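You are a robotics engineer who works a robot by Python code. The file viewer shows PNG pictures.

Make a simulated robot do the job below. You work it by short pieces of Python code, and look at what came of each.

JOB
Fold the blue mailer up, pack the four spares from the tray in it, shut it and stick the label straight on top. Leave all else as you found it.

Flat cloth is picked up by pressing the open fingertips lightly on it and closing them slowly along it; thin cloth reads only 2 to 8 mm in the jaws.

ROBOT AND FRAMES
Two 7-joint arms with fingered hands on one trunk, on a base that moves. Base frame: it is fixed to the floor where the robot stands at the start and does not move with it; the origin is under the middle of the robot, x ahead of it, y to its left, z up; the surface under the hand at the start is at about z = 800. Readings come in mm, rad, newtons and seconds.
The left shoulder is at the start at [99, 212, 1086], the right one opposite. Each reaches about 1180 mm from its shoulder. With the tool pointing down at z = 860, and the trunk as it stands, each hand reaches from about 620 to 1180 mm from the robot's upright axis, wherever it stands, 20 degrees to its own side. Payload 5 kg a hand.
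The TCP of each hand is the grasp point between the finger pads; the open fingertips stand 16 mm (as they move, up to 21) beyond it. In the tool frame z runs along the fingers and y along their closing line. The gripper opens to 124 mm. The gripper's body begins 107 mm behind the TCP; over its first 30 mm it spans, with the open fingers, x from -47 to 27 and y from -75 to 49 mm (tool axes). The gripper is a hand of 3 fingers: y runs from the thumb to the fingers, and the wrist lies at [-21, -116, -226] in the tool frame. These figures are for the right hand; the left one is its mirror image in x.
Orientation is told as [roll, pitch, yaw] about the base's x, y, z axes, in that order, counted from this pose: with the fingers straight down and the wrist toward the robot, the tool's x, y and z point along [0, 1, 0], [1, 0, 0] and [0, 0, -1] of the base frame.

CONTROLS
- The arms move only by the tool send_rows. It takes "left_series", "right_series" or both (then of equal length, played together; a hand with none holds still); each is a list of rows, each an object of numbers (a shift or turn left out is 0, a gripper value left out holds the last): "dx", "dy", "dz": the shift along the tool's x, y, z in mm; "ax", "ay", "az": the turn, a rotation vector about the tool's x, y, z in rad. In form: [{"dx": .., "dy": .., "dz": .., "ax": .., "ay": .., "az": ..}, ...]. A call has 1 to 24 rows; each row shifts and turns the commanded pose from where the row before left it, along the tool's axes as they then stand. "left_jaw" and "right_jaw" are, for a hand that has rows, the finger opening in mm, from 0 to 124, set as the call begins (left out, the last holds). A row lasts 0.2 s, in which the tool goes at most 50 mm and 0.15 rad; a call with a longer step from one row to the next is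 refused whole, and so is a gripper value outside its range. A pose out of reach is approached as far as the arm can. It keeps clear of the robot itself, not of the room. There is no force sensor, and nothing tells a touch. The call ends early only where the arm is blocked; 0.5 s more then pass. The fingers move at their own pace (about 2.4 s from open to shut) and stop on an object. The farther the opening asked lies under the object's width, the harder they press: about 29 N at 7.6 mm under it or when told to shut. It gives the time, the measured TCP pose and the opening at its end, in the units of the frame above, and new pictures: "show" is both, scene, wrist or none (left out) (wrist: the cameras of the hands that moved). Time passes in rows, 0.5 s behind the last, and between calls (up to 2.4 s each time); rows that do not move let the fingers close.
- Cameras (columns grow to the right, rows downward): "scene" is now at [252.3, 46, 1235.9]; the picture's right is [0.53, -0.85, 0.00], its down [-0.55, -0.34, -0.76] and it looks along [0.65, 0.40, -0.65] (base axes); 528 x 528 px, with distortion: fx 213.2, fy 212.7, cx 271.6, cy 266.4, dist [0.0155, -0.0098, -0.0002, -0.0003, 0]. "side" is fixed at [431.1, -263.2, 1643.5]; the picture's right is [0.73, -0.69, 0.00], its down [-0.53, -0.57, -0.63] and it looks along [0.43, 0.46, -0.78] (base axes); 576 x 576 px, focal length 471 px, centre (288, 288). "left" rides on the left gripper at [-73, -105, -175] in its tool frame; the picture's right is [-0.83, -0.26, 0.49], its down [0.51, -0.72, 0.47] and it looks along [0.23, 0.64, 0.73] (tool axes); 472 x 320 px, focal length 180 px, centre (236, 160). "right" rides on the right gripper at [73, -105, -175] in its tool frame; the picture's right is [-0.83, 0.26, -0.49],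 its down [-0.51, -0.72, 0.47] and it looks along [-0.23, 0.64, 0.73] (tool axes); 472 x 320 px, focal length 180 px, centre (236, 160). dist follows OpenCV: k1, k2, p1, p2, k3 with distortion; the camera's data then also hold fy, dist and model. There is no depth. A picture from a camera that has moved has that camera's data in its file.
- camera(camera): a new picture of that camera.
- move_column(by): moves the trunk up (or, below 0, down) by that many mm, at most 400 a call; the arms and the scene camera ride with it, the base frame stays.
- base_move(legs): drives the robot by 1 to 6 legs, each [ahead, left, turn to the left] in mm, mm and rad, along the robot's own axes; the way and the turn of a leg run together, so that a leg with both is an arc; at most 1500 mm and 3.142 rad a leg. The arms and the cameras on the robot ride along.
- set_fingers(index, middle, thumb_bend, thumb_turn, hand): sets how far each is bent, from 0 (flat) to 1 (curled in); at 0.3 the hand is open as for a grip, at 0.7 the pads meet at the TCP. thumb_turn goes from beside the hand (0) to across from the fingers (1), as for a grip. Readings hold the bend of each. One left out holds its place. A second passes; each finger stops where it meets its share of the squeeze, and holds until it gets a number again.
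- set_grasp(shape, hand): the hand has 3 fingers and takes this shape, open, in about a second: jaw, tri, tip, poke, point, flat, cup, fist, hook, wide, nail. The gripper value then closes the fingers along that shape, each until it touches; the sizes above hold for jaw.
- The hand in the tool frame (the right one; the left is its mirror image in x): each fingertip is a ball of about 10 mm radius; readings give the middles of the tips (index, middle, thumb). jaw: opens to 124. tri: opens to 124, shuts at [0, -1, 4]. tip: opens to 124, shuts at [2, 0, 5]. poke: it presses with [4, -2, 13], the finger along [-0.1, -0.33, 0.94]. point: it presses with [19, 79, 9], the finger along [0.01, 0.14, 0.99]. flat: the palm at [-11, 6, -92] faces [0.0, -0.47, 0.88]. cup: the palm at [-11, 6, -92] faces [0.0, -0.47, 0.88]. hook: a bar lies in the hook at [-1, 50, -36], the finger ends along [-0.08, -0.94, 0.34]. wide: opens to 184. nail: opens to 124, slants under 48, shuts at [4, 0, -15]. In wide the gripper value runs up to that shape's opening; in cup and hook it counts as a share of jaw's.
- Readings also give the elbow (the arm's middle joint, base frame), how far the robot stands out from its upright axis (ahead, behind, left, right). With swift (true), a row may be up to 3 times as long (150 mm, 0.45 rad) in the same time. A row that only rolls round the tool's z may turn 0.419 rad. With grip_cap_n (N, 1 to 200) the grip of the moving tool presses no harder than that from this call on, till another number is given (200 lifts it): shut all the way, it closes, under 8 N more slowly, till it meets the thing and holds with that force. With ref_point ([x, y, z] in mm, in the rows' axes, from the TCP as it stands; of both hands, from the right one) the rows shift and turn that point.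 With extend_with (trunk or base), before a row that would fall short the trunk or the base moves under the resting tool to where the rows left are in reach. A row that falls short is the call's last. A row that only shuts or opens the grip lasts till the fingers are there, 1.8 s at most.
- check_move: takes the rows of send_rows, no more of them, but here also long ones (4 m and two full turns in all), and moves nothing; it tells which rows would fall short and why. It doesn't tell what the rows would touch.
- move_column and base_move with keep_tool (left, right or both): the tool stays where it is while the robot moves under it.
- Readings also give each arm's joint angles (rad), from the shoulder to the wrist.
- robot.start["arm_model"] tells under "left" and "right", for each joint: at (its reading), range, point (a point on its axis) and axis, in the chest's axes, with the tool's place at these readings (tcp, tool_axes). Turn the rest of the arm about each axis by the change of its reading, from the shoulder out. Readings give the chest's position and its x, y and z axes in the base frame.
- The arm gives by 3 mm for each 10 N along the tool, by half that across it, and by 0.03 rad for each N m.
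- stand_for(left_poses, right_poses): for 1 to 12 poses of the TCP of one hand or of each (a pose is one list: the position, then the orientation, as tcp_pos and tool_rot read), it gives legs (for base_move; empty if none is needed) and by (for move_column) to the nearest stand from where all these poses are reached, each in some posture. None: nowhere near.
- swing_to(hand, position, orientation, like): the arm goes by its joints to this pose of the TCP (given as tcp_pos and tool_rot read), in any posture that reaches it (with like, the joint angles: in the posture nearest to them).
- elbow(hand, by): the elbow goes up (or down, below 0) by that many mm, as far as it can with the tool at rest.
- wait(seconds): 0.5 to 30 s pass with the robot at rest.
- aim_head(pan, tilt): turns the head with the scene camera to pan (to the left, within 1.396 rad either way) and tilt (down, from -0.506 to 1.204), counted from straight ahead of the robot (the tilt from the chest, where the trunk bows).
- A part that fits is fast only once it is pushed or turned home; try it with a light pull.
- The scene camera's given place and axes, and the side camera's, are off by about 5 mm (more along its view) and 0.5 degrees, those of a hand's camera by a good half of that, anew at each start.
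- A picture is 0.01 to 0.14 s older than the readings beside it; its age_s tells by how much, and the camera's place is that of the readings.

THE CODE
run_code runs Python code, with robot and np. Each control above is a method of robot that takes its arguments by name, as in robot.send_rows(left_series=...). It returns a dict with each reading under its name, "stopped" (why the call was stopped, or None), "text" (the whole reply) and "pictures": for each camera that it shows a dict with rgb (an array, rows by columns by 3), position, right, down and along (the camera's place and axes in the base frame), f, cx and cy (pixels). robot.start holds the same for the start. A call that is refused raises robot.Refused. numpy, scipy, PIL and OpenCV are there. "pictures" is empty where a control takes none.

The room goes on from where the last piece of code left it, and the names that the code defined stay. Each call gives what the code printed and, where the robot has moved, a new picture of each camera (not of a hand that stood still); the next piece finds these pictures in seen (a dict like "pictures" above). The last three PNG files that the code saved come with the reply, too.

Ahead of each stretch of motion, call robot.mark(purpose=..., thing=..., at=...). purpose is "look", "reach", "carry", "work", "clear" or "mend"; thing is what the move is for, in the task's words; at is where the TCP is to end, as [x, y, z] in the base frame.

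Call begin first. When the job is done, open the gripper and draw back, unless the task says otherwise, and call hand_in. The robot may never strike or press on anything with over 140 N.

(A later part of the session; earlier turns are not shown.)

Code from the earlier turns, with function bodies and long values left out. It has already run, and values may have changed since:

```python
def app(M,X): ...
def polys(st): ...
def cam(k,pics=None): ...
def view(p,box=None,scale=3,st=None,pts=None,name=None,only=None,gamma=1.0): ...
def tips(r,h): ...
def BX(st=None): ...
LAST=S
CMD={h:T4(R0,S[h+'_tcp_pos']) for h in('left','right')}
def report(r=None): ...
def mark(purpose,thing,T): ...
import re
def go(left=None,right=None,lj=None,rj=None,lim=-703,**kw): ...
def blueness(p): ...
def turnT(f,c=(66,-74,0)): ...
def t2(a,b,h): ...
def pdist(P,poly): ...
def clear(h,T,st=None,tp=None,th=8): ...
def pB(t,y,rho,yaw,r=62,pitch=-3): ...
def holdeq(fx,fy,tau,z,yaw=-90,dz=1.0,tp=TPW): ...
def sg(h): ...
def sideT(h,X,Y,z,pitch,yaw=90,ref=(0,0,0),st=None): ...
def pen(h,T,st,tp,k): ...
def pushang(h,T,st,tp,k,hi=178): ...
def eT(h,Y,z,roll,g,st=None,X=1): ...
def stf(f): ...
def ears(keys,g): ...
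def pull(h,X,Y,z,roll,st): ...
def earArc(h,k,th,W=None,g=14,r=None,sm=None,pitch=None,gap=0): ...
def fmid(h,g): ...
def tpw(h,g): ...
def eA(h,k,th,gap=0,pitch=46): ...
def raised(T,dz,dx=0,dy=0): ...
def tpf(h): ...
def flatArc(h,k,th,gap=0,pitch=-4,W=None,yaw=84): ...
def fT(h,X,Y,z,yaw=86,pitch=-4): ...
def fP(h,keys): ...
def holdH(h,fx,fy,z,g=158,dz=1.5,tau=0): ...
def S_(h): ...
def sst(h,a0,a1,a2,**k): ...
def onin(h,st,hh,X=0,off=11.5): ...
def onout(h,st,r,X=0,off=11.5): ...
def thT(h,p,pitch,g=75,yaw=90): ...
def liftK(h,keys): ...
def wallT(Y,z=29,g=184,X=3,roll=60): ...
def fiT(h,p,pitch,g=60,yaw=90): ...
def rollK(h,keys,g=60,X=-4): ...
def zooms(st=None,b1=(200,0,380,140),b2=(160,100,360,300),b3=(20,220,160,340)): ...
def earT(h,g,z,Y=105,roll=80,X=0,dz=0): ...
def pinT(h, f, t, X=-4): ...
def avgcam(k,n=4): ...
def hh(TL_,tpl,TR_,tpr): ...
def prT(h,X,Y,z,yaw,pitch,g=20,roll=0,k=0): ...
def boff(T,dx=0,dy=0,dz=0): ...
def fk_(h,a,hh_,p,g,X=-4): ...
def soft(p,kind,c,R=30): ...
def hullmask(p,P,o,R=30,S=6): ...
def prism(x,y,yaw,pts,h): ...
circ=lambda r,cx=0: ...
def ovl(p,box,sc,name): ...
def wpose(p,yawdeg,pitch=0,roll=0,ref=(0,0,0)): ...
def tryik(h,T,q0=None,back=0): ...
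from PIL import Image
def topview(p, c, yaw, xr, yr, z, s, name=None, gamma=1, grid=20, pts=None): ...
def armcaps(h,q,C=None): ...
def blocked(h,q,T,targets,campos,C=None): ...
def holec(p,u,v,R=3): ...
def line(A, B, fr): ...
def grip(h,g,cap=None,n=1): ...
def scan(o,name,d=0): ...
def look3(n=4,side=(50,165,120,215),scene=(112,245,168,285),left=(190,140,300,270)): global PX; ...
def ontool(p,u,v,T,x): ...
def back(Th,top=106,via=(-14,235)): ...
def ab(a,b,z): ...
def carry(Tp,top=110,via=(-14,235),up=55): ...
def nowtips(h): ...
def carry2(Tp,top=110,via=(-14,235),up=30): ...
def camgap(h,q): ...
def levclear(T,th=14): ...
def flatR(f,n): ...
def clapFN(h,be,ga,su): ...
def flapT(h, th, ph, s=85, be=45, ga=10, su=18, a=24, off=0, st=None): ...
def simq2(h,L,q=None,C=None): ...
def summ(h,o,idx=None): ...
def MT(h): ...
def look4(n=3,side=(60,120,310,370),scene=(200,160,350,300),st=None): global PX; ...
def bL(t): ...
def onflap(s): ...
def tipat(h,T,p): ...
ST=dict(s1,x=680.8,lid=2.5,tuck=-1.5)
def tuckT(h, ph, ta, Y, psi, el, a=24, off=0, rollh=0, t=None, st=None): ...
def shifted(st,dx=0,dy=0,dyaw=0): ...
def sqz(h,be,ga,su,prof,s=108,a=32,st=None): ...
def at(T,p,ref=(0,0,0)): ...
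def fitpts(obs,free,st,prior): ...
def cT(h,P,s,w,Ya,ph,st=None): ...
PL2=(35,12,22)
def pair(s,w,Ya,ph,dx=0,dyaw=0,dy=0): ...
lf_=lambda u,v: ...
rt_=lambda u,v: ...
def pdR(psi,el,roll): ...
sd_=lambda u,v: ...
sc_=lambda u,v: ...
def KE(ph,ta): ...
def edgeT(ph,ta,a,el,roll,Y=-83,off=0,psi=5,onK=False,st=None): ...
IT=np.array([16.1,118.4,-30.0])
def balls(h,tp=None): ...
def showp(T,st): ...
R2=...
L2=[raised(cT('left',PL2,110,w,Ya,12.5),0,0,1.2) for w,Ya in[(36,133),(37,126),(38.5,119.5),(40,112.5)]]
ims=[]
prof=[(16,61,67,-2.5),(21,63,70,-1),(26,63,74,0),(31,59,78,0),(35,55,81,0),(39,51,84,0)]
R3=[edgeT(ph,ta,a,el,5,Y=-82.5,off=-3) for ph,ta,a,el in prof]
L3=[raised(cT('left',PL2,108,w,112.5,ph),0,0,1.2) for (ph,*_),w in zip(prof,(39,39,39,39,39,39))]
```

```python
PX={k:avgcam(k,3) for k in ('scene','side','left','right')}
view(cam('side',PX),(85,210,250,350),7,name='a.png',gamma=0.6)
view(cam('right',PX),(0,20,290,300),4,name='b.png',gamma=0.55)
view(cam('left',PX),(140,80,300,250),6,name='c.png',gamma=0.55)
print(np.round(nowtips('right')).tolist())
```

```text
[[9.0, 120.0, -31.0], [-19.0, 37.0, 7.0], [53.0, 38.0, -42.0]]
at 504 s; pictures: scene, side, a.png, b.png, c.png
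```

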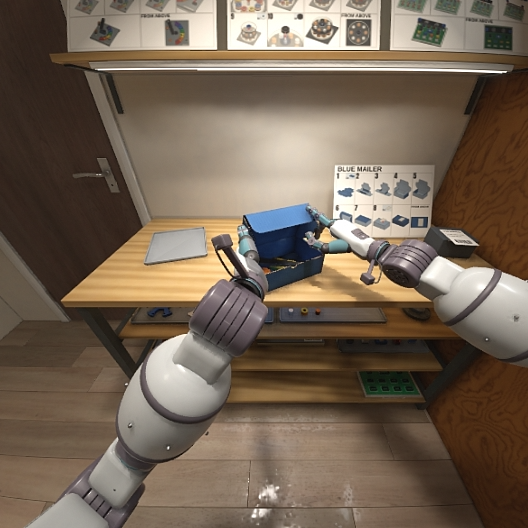

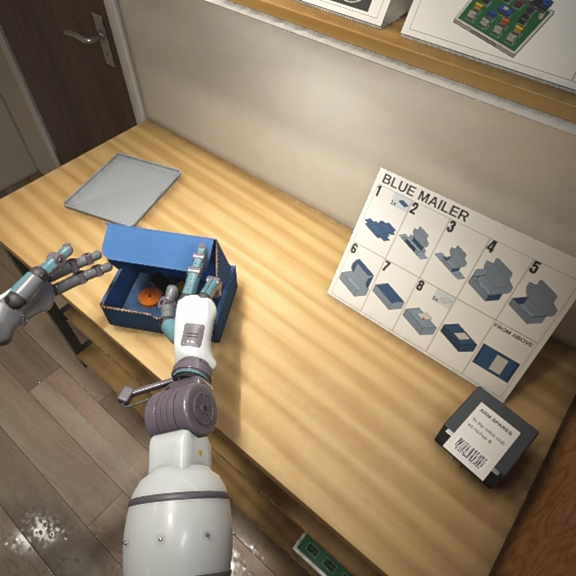

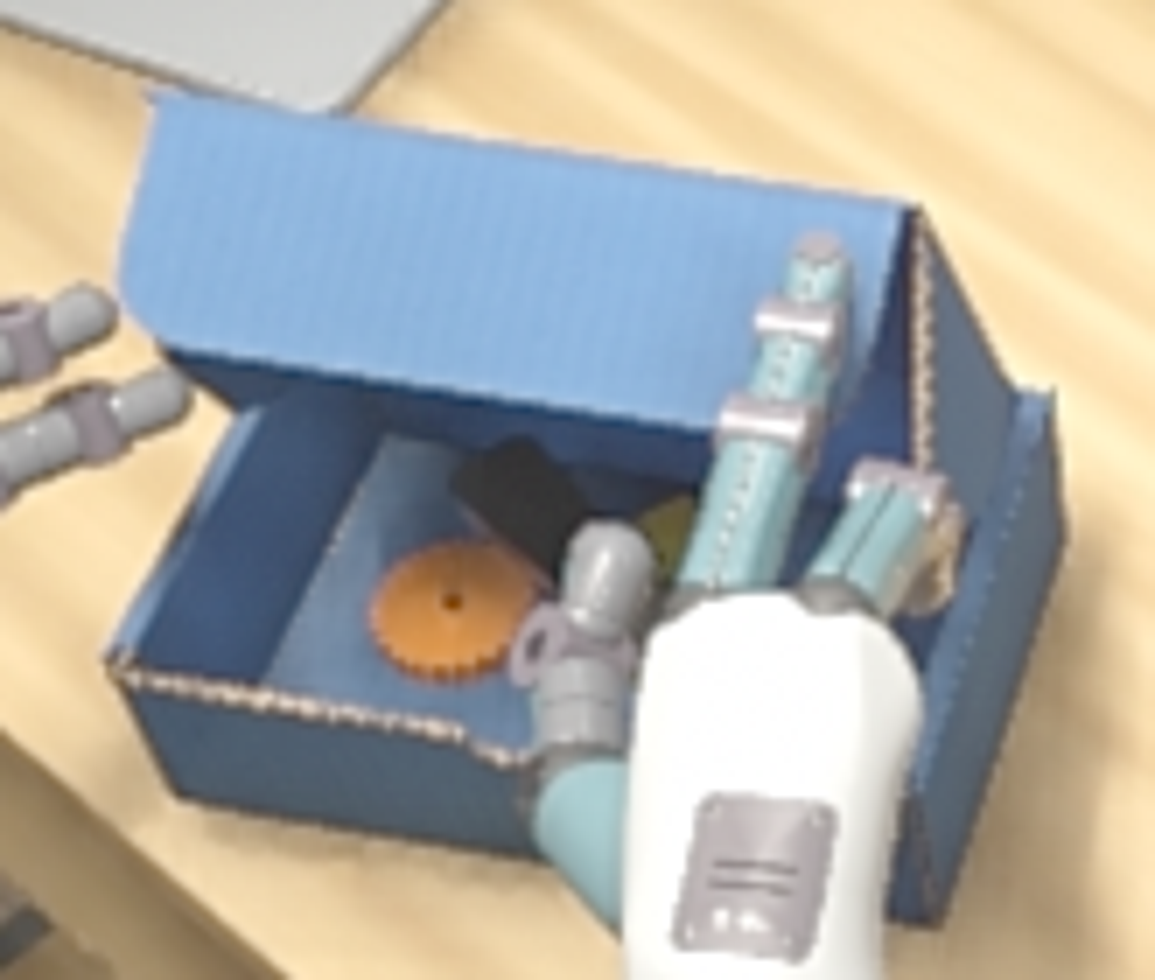

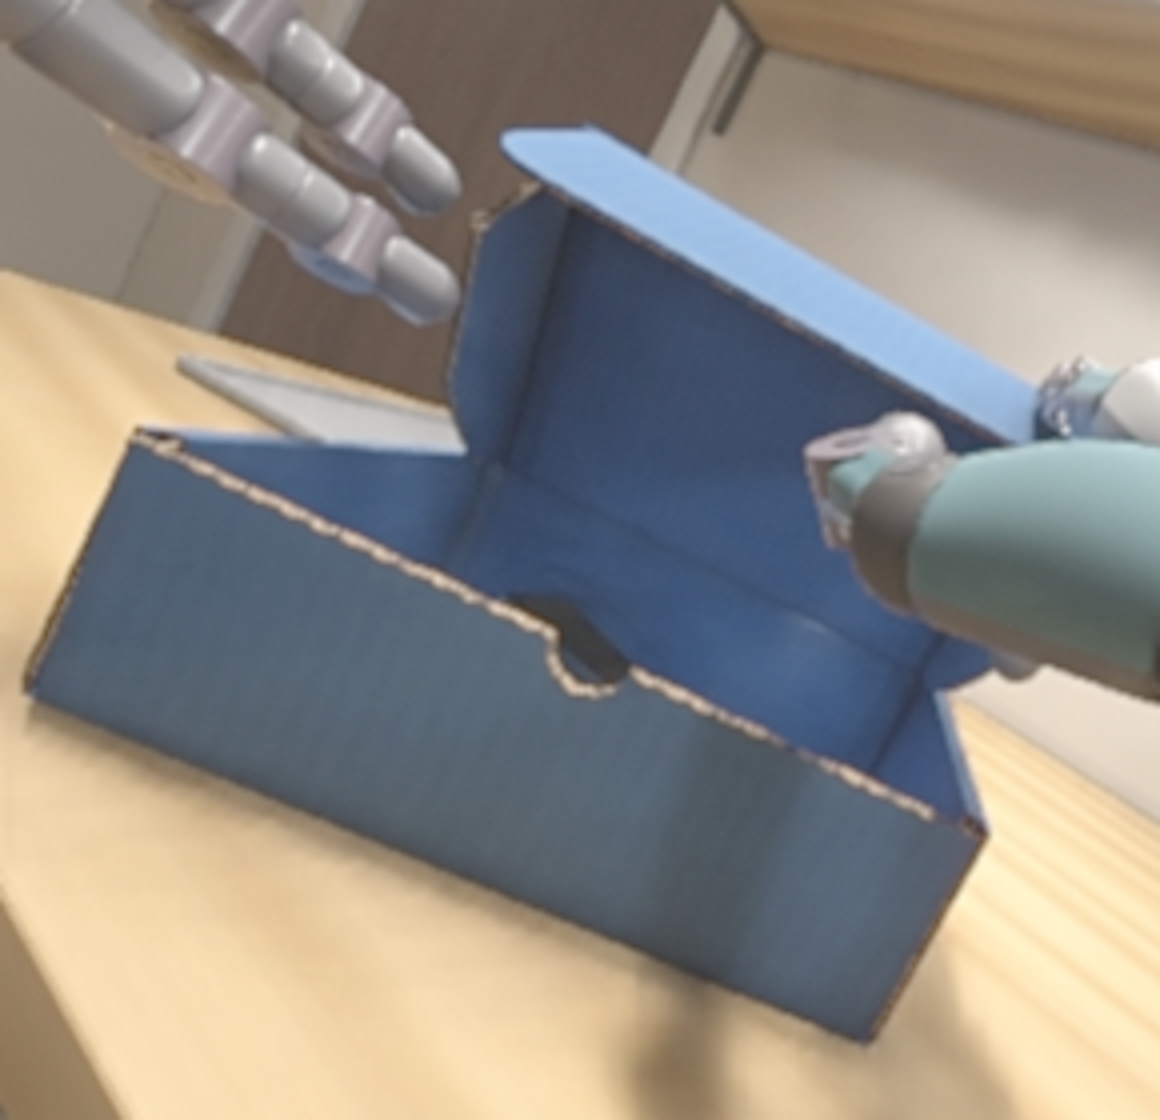

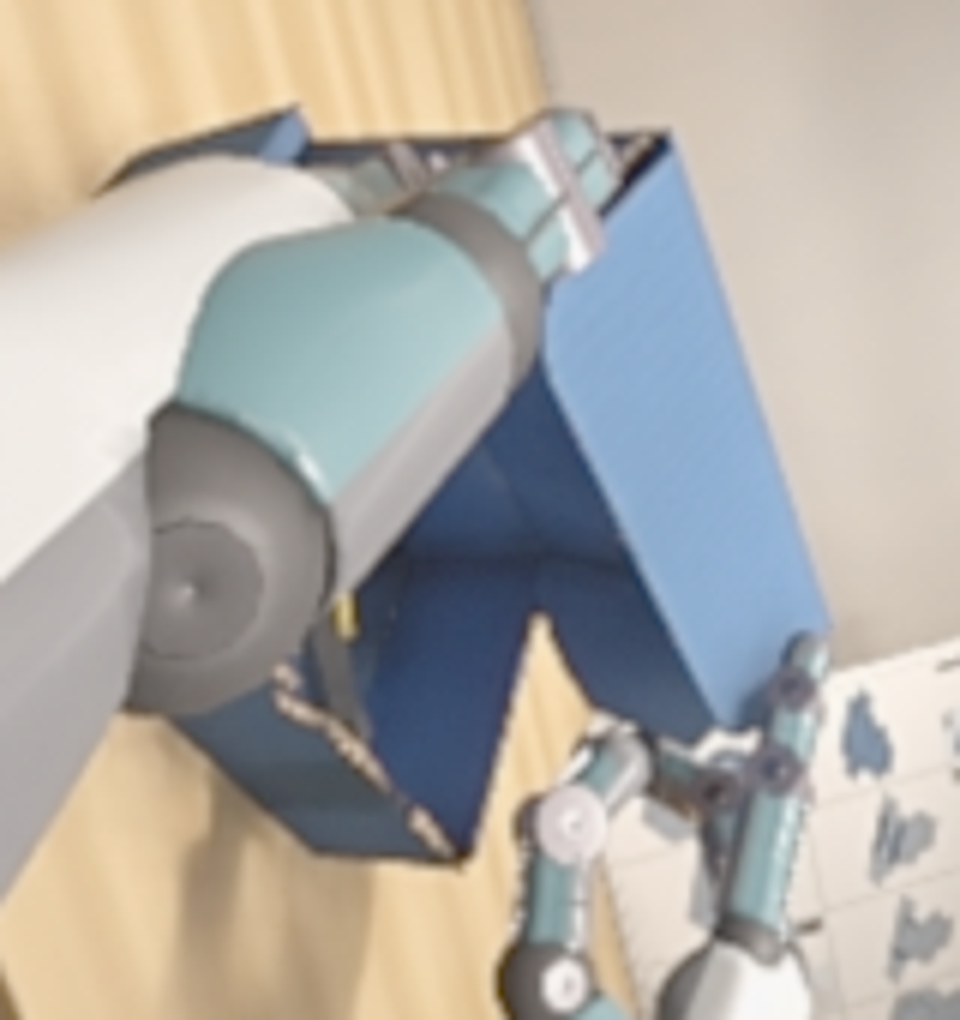

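```python
sd_=lambda u,v:(85+u/7,210+v/7); rt_=lambda u,v:(u/4,20+v/4); lf_=lambda u,v:(140+u/6,80+v/6); sc_=lambda u,v:(200+u/6.43,170+v/6.43)
obs=[('side','lid',2,sd_(918,208)),('side','lid',1,sd_(150,95)),('side','F',0,sd_(180,795)),('side','F',1,sd_(108,665)),('side','F',3,sd_(935,924)),('side','B',2,sd_(1050,398)),('side','B',3,sd_(1066,530)),('side','dL',3,sd_(240,412)),
('right','F',0,rt_(30,690)),('right','F',1,rt_(135,433)),('right','F',2,rt_(986,830)),('right','F',3,rt_(868,1042)),('right','dL',4,rt_(476,222)),('right','dL',3,rt_(450,385)),('right','lid',1,rt_(588,124)),('right','tuck',2,rt_(503,138)),('right','lid',0,rt_(497,465)),
('left','lid',1,lf_(668,132)),('left','lid',2,lf_(832,628)),('left','F',2,lf_(465,858)),('left','F',3,lf_(312,855)),('left','dR',3,lf_(592,706)),('left','dR',4,lf_(693,744)),('left','B',1,lf_(298,110)),
('scene','lid',1,sc_(281,290)),('scene','lid',2,sc_(700,214)),('scene','F',3,sc_(780,655)),('scene','F',2,sc_(797,543)),('scene','tuck',3,sc_(388,407))]
obs=[o for o in obs if not(o[0]=='side' and o[1]=='dL')]
s2=fitpts(obs,['x','y','z','yaw','pitch','roll','B','F','lid','tuck','dL','dR'],dict(ST,lid=24,tuck=88,dL=88,dR=88),{'x':10,'y':10,'z':6,'yaw':.05,'pitch':.1,'roll':.02,'lid':8,'tuck':8,'dL':8,'dR':8,'B':4,'F':3})
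print(s2['pitch'],s2['roll'])
view(cam('side',PX),(85,210,250,350),7,name='a.png',gamma=0.6,st=s2)
view(cam('right',PX),(0,20,290,300),4,name='b.png',gamma=0.55,st=s2)
view(cam('left',PX),(140,80,300,250),6,name='c.png',gamma=0.55,st=s2)
B2=np.linalg.inv(BX(s2))
for k in('lid','tuck','dL','F','B'): print(k,np.round(app(B2,polys(s2)[k])).tolist())
for h in('left','right'): print(h,np.round(app(B2,tips(LAST,h)),1).tolist())
```

```text
{'x': 684.2, 'y': 361.1, 'z': 804.1, 'yaw': 0.642, 'pitch': 0.0, 'roll': 0.0, 'B': 90.8, 'F': 85.1, 'lid': 22.6, 'tuck': 93.0, 'dL': 98.4, 'dR': 86.0}
[[0.5, -1.4], [-0.8, -0.8], [0.6, 2.0], [-0.0, 1.6], [-1.3, 0.6], [-2.4, -1.1], [-2.5, 2.0], [1.3, 1.1], [0.5, -0.6], [-1.7, -0.2], [-2.8, -1.8], [0.5, 1.0], [-1.2, -0.6], [-0.7, 0.9], [-0.3, 0.2], [0.3, -0.6], [0.1, 1.6], [0.3, 0.4], [1.0, 3.4], [0.5, 1.1], [-1.7, -0.2], [0.2, 0.7], [0.2, 3.4], [-0.2, 0.1], [-0.7, -0.4], [-1.0, 0.8], [0.9, 0.1], [1.1, -1.2]]
0.02086822765128719 0.015409908490354108
lid [[77.0, 108.0, 80.0], [20.0, 106.0, 219.0], [20.0, -113.0, 215.0], [77.0, -111.0, 76.0]]
tuck [[20.0, 101.0, 219.0], [-25.0, 101.0, 197.0], [-36.0, 97.0, 192.0], [-41.0, 84.0, 189.0], [-41.0, -90.0, 187.0], [-36.0, -102.0, 189.0], [-25.0, -107.0, 194.0], [20.0, -108.0, 215.0]]
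dL [[76.0, 108.0, 82.0], [61.0, 106.0, 81.0], [38.0, 103.0, 88.0], [-6.0, 98.0, 114.0], [-28.0, 98.0, 166.0], [24.0, 106.0, 210.0]]
F [[-77.0, 117.0, 7.0], [-81.0, 115.0, 82.0], [-81.0, -118.0, 79.0], [-77.0, -117.0, 4.0]]
B [[77.0, 117.0, 4.0], [77.0, 115.0, 80.0], [77.0, -118.0, 76.0], [77.0, -117.0, 1.0]]
left [[-20.9, 118.9, 169.5], [-24.1, 106.4, 139.6], [-59.7, 143.6, 218.9]]
right [[-8.6, -87.1, 211.2], [-35.1, -116.5, 122.1], [-76.3, -50.0, 163.0]]
at 504 s; pictures: a.png, b.png, c.png
```

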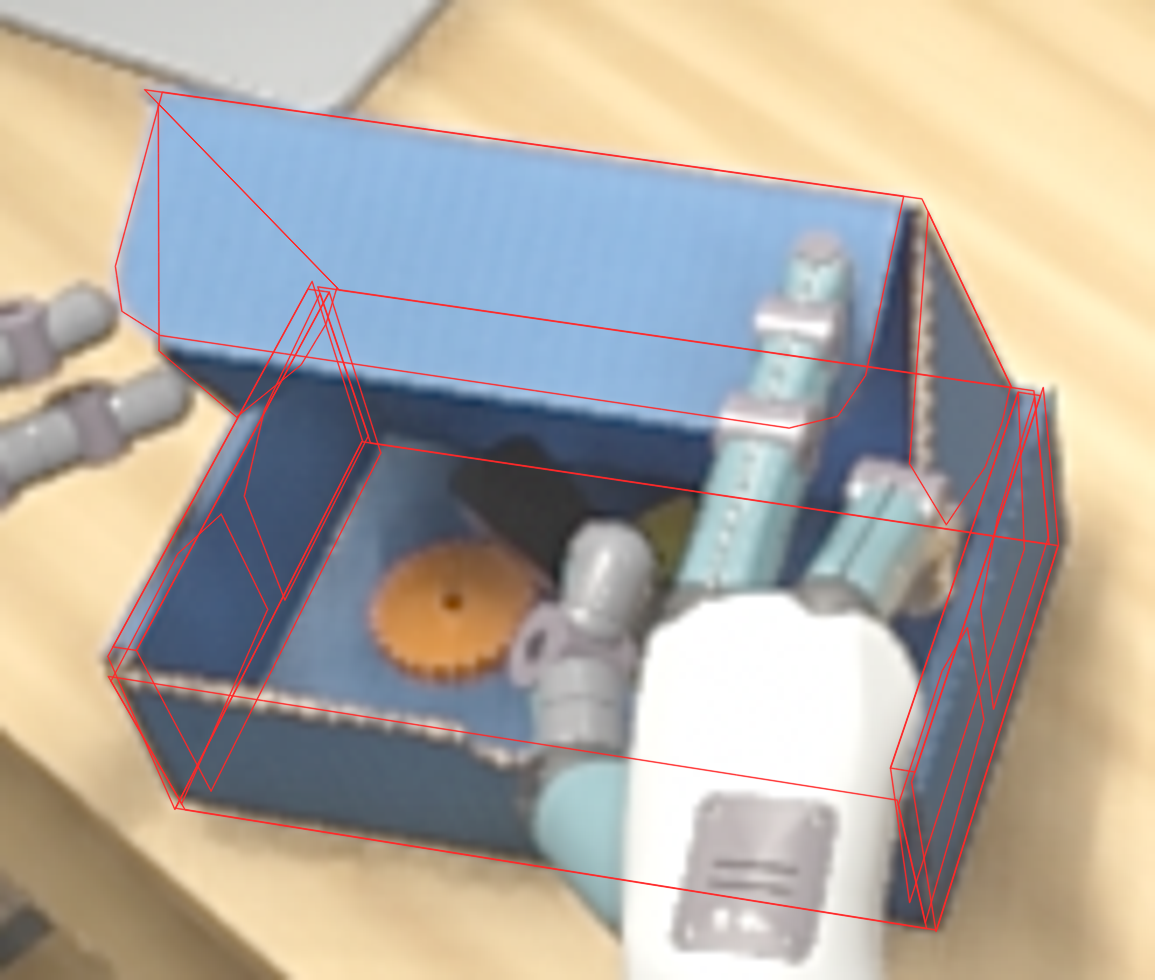

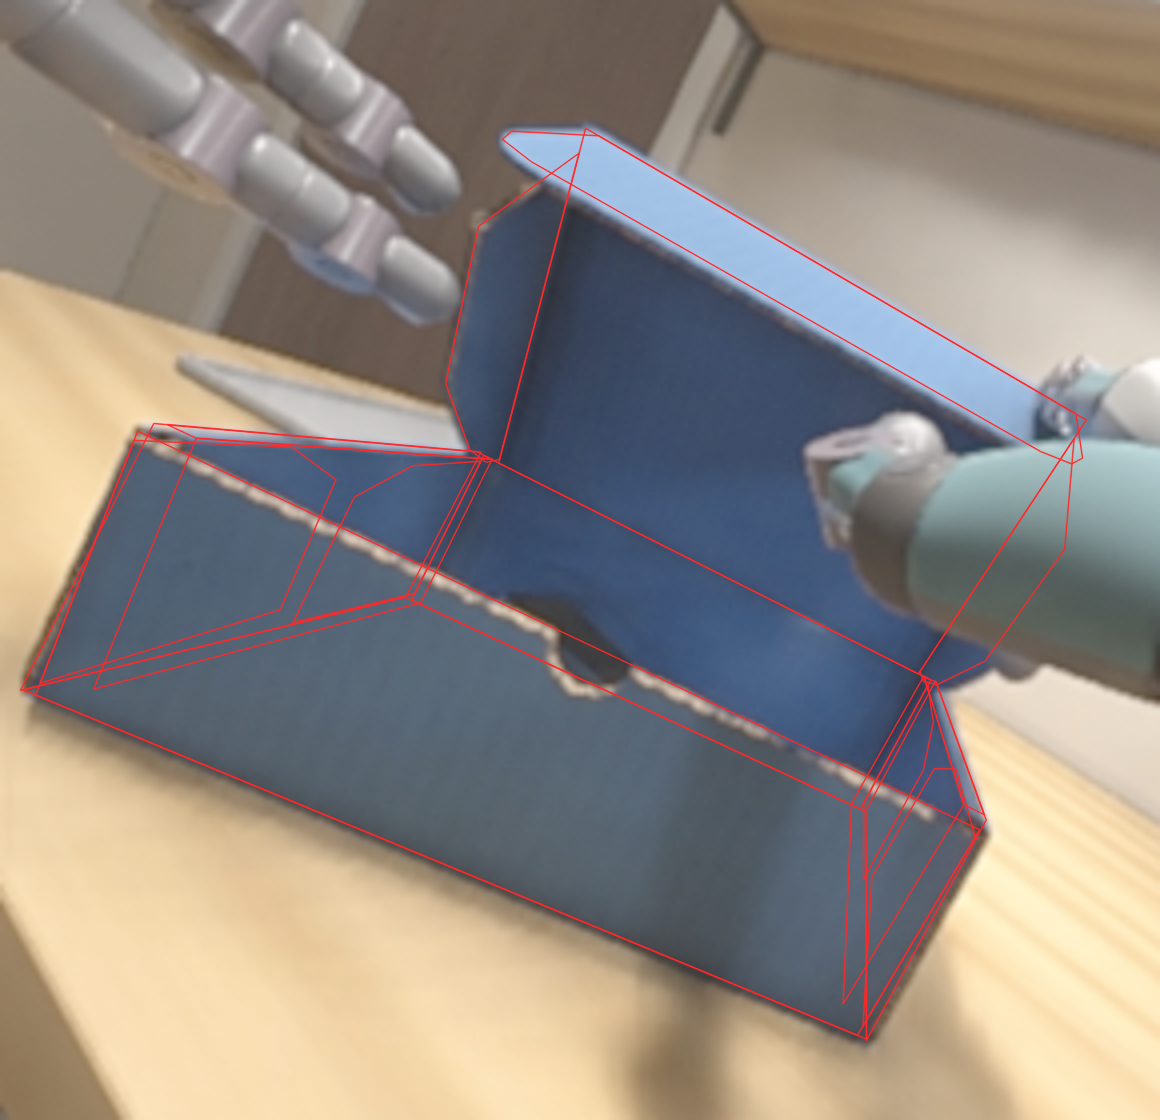

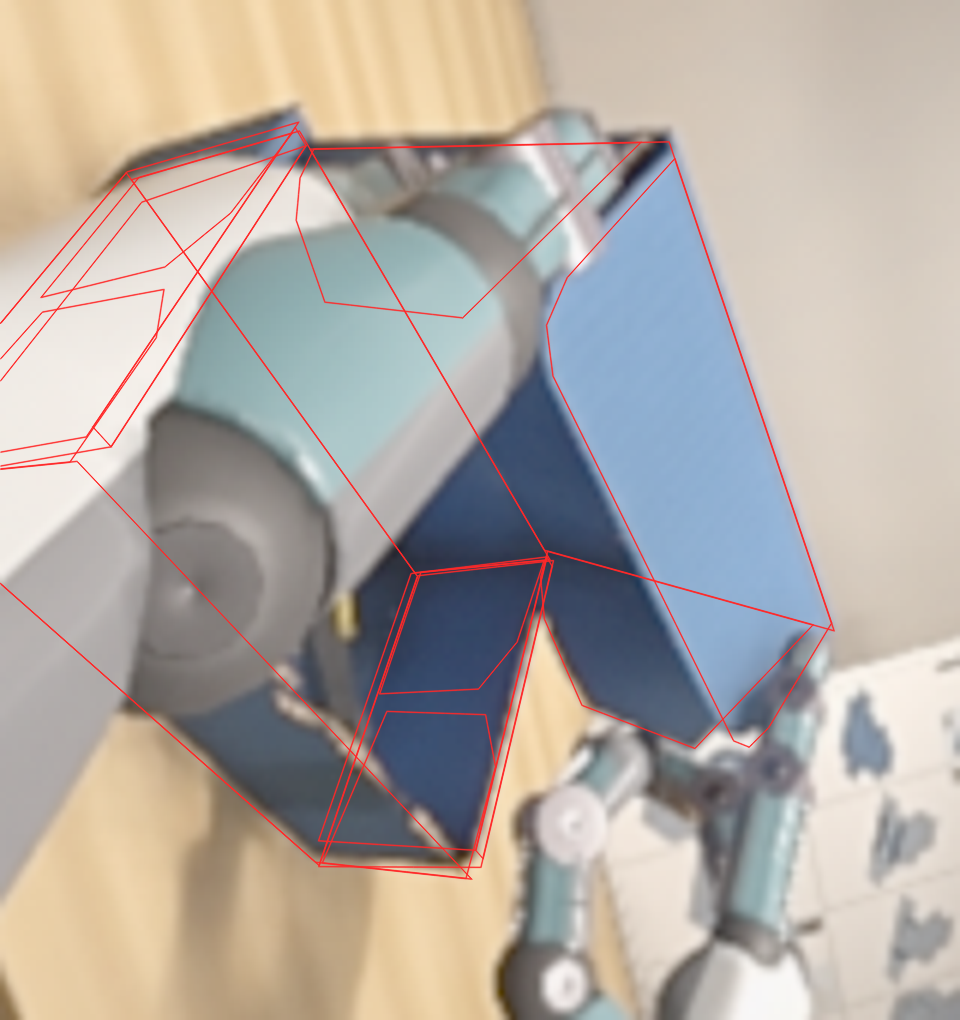

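```python
ST.update(x=684.0,y=361.0,yaw=0.642,lid=23,tuck=94,dL=98,dR=87,F=85); Bi=np.linalg.inv(BX())
def faceP(ph,ta,t,off=0,rad=11.5):
    K,E=KE(ph,ta); A=np.radians(ph+ta); return K+t*np.array([-np.sin(A),np.cos(A)])+(rad+off)*np.array([np.cos(A),np.sin(A)])
cr=CMD['right']; print('cmd tip',np.round(app(Bi,app(cr,IT)),1),'model',np.round(faceP(24,94,30),1))
prof=[(27,82,30,-7),(31,71,30,-5),(36,64,31,-3.5),(42,61,32,-3)]
R4=[at(cr,(faceP(*p)[0],-86+i*1.5,faceP(*p)[1]),IT) for i,p in enumerate(prof)]
cl=CMD['left']; print('left cmd tip',np.round(app(Bi,app(cl,MT('left'))),1))
L4=[at(cl,p,MT('left')) for p in[(-25,115.5,137),(-26,116,134),(-28,116,129),(-31,116,123)]]
for T,Tl,(ph,ta,*_) in zip(R4,L4,prof):
    st=dict(ST,lid=ph,tuck=ta,dR=88,dL=94); showp(T,st); print('       L',clear('left',Tl,st=st,tp='flat',th=8))
mark('work','lid of the blue mailer',R4[-1])
go(L4,R4)
report()
look4(n=1,st=dict(ST,lid=42,tuck=61,dL=94,dR=88),side=(70,200,270,360),scene=(200,170,360,310))
```

```text
cmd tip [ -5.3 -88.2 202.1] model [-16.3 210.1]
left cmd tip [-22.4 108.2 136.9]
27 82 idx [-21. -86. 205.] mid [ -49. -114.  124.] s,w [98. 91.] tuck:idx-7 dR:mid+10
       L dL:mid-3,idx+4
31 71 idx [-31. -85. 206.] mid [ -59. -113.  124.] s,w [110.  92.] tuck:idx-5 dR:mid+12
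       L dL:mid-2,idx+4
36 64 idx [-43. -83. 201.] mid [ -71. -111.  119.] s,w [121.  95.] tuck:idx-4
       L dL:mid-3,idx+3
42 61 idx [-57. -82. 190.] mid [ -85. -110.  108.] s,w [131. 100.] tuck:idx-3
       L dL:mid-3,idx+2
right elbow y min/end -598 -598
right elbow now [-436. -596.  100.]
left tcp [-136.4   72.9  192.2] err [ 1.6 -1.5  0.1] [0.005 0.002 0.001] gap 119.2 q [1.05, 0.25, -0.61, 2.39, -0.18, -1.31, 2.5]
    tips(box) [[-31.4, 124.9, 155.0], [-29.5, 114.4, 122.0], [-68.3, 149.4, 204.1]] tool [[-15.6, 118.0, -30.9], [15.7, 131.4, -23.8], [-50.7, 68.8, -57.6]] [0.0, 0.0, 0.7, 0.0]
right tcp [-116.2  -94.    83. ] err [ 2.5 -1.1 -0.6] [ 0.001 -0.004 -0.004] gap 77.0 q [1.32, 1.05, -0.77, 2.04, 0.64, -0.35, 0.65]
    tips(box) [[-53.5, -89.9, 184.3], [-83.8, -112.5, 102.3], [-123.0, -44.7, 142.6]] tool [[8.6, 115.9, -26.4], [-18.9, 36.8, 7.3], [54.7, 36.8, -41.1]] [0.03, 0.52, 0.96, 0.32]
at 505 s; pictures: scene, right, left, side, a.png, b.png, c.png
```

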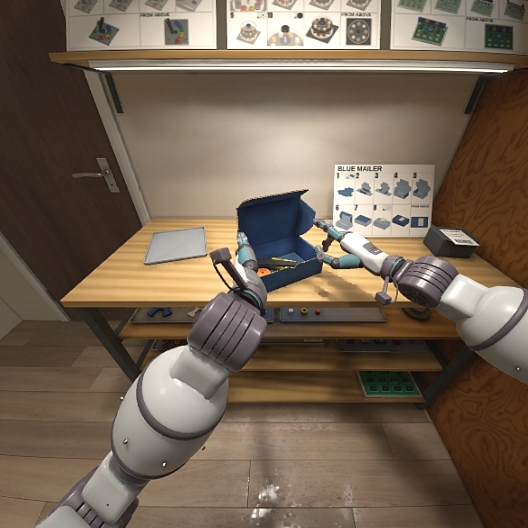

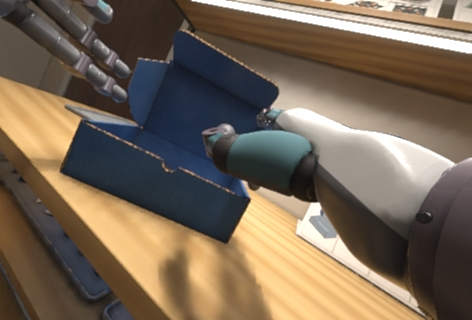

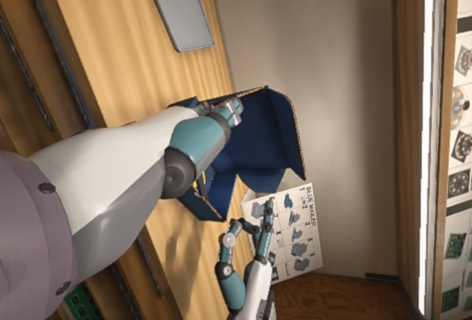

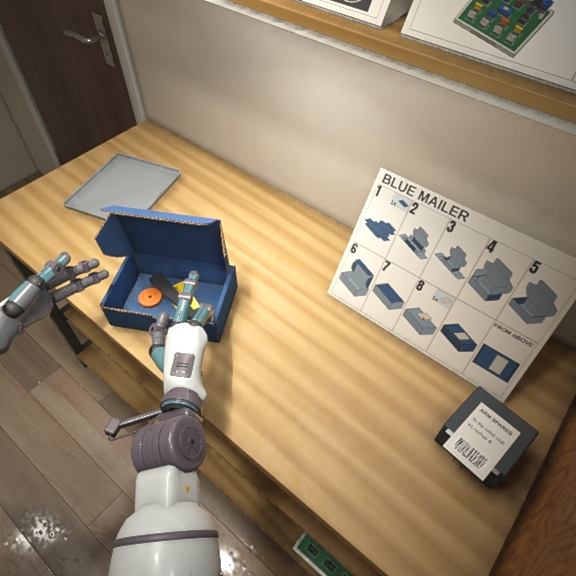

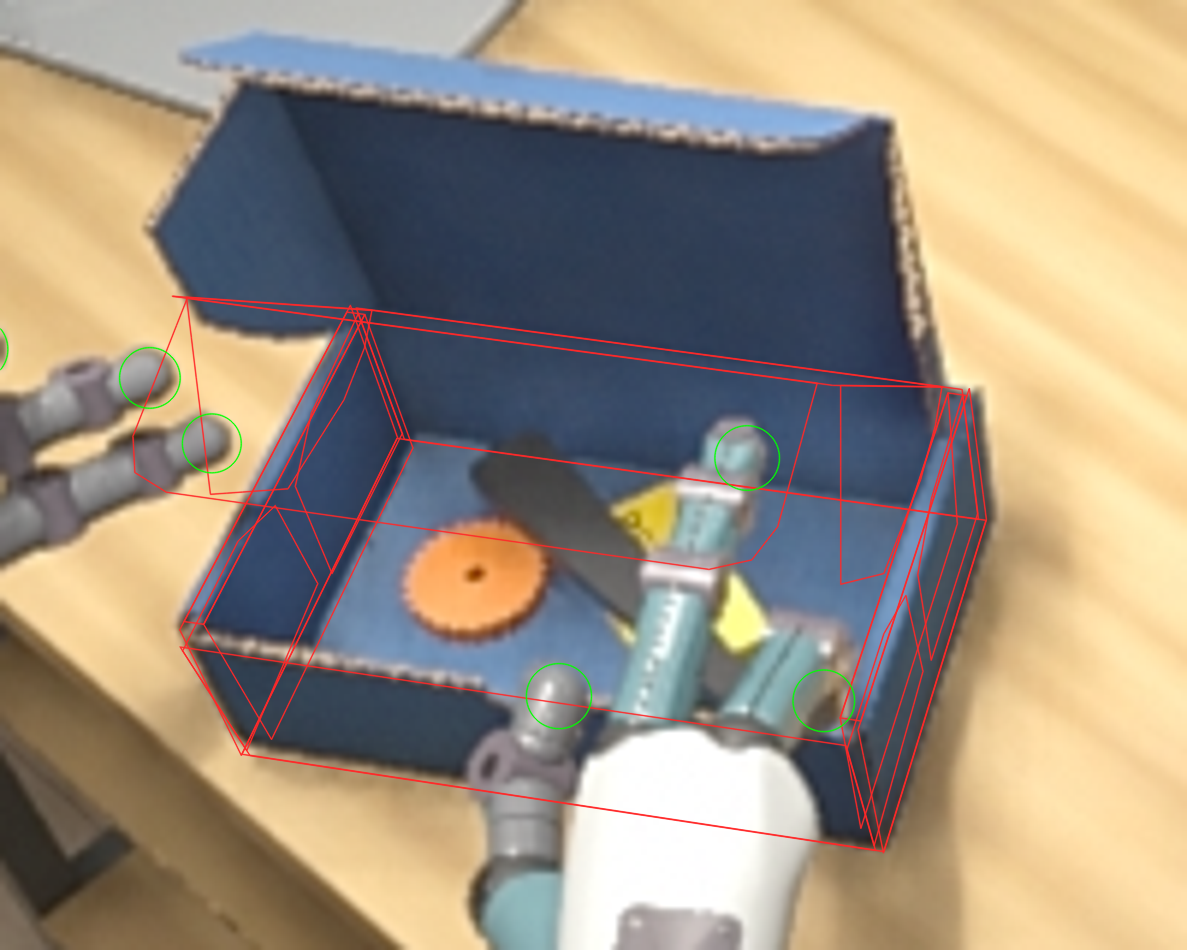

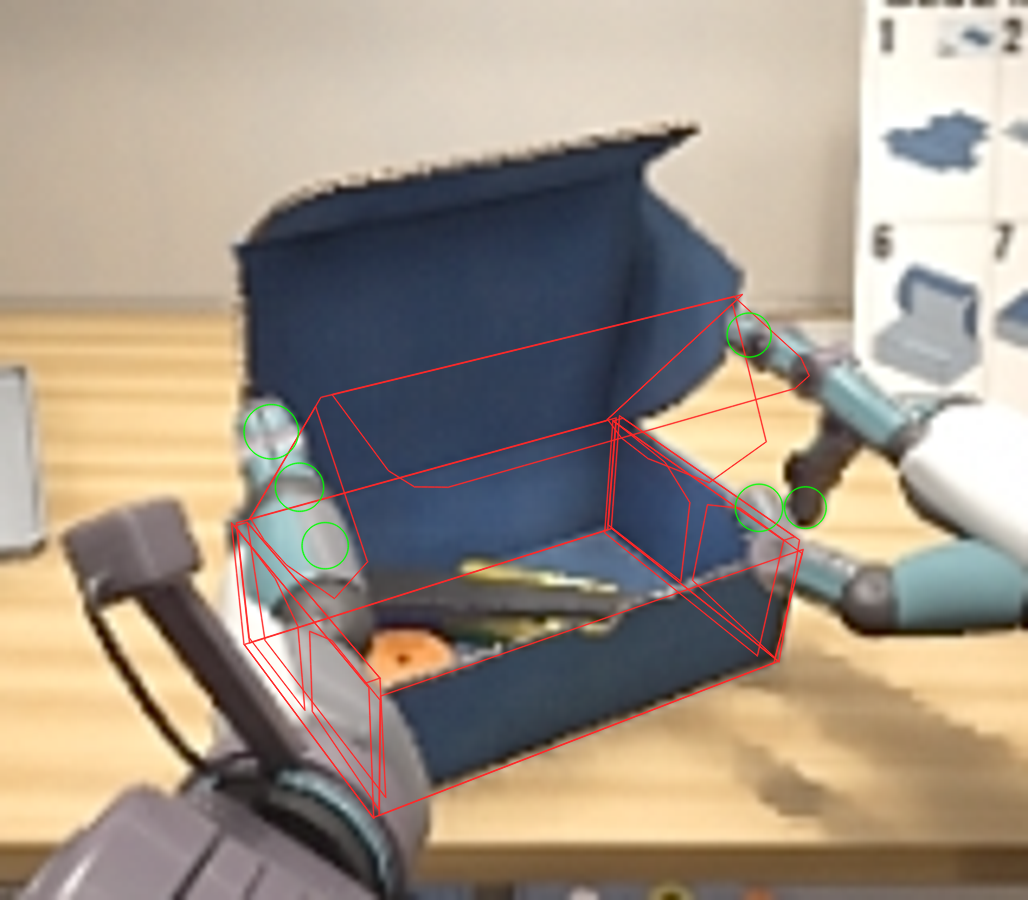

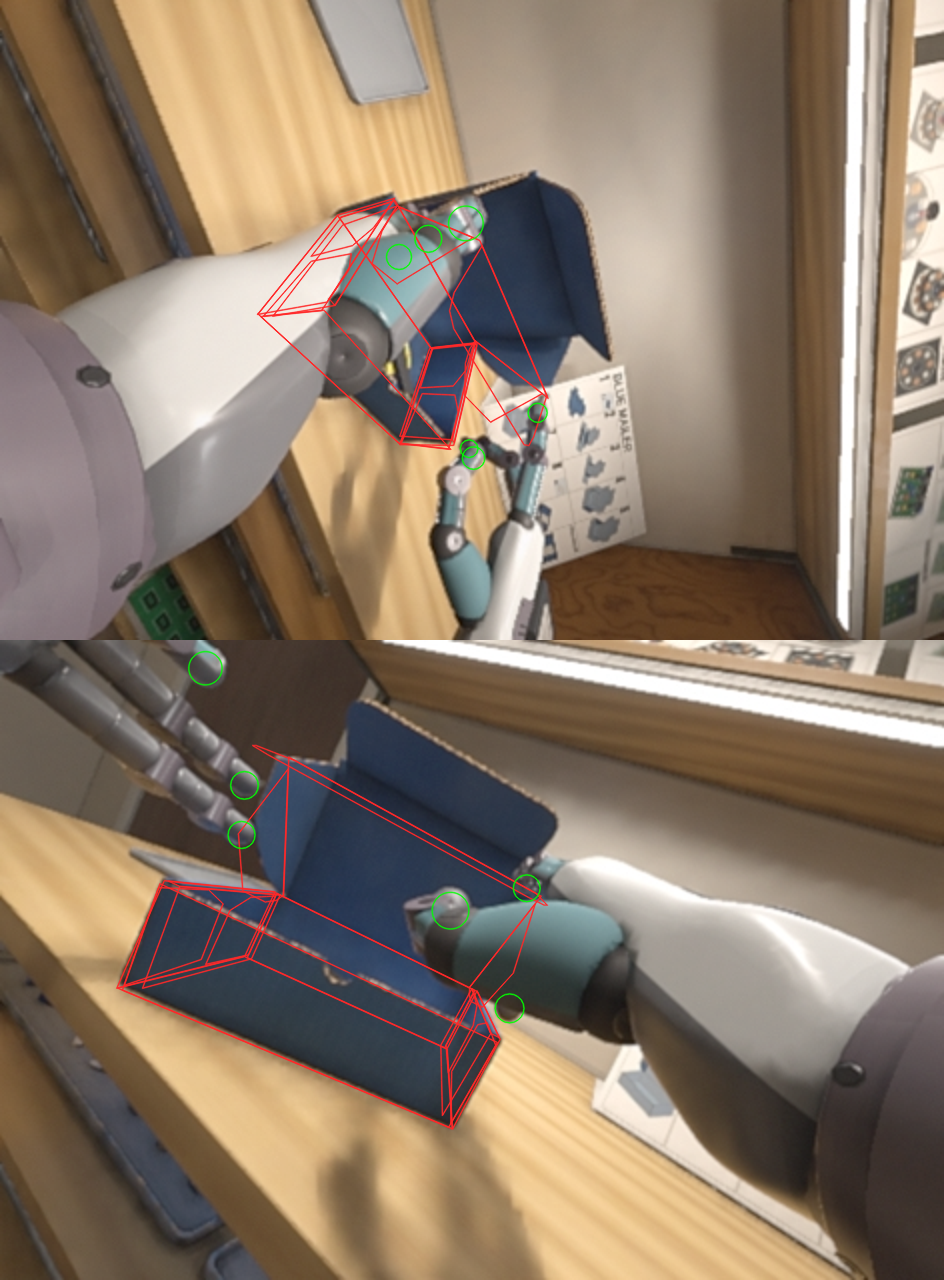

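```python
PX={k:avgcam(k,6) for k in ('scene','side','left','right')}
sd_=lambda u,v:(70+u/5.9375,200+v/5.9375); rt_=lambda u,v:(u/2,(v-640)/2); lf_=lambda u,v:(u/2,v/2); sc_=lambda u,v:(200+u/6.43,170+v/6.43)
obs=[('side','lid',2,sd_(892,121)),('side','lid',1,sd_(252,34)),('side','tuck',2,sd_(182,56)),('side','dL',4,sd_(149,228)),('side','dL',3,sd_(200,320)),('side','F',0,sd_(247,748)),('side','F',1,sd_(181,638)),('side','F',3,sd_(884,850)),('side','B',2,sd_(978,396)),('side','B',3,sd_(992,520)),
('right','F',0,rt_(119,985)),('right','F',1,rt_(163,883)),('right','F',2,rt_(500,1038)),('right','F',3,rt_(453,1126)),('right','lid',1,rt_(346,762)),('right','dL',4,rt_(274,755)),
('left','lid',1,lf_(535,173)),('left','dR',4,lf_(552,385)),('left','dR',3,lf_(505,383)),('left','tuck',5,lf_(610,358)),
('scene','lid',1,sc_(235,246)),('scene','lid',2,sc_(645,170)),('scene','tuck',5,sc_(698,128)),('scene','dR',4,sc_(742,272)),('scene','F',3,sc_(780,662))]
s2=fitpts(obs,['x','y','yaw','B','F','lid','tuck','dL','dR'],dict(ST,lid=7,tuck=52,dL=73,dR=74),{'x':10,'y':10,'yaw':.05,'lid':8,'tuck':8,'dL':4,'dR':4,'B':4,'F':3})
a=view(cam('right',PX),(115,45,185,150),9,gamma=0.5); b=view(cam('right',PX),(115,45,185,150),9,gamma=0.5,st=s2); Image.fromarray(np.hstack([a,b])).save('a.png')
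a=view(cam('left',PX),(215,150,295,215),9,gamma=0.5); b=view(cam('left',PX),(215,150,295,215),9,gamma=0.5,st=s2); Image.fromarray(np.hstack([a,b])).save('b.png')
view(cam('side',PX),(325,165,576,405),4.2,name='c.png')
```

```text
{'x': 684.9, 'y': 360.8, 'yaw': 0.634, 'B': 87.7, 'F': 86.1, 'lid': 9.5, 'tuck': 49.1, 'dL': 68.1, 'dR': 75.7}
[[0.2, -1.0], [-0.4, -0.5], [-0.3, 0.6], [-1.0, -1.2], [0.3, 0.2], [0.7, 0.6], [0.4, 0.2], [-1.5, 0.1], [-1.9, -2.0], [-1.8, 0.0], [2.6, 2.1], [0.2, 0.3], [-1.6, 1.7], [-2.3, 0.6], [-2.1, -1.9], [0.9, 1.2], [0.9, 0.4], [-0.4, 0.8], [1.7, 0.5], [1.1, 3.5], [-0.2, -0.7], [-0.0, -0.7], [0.3, -0.8], [-1.1, -0.1], [-0.9, 0.1]]
at 505 s; pictures: a.png, b.png, c.png
```

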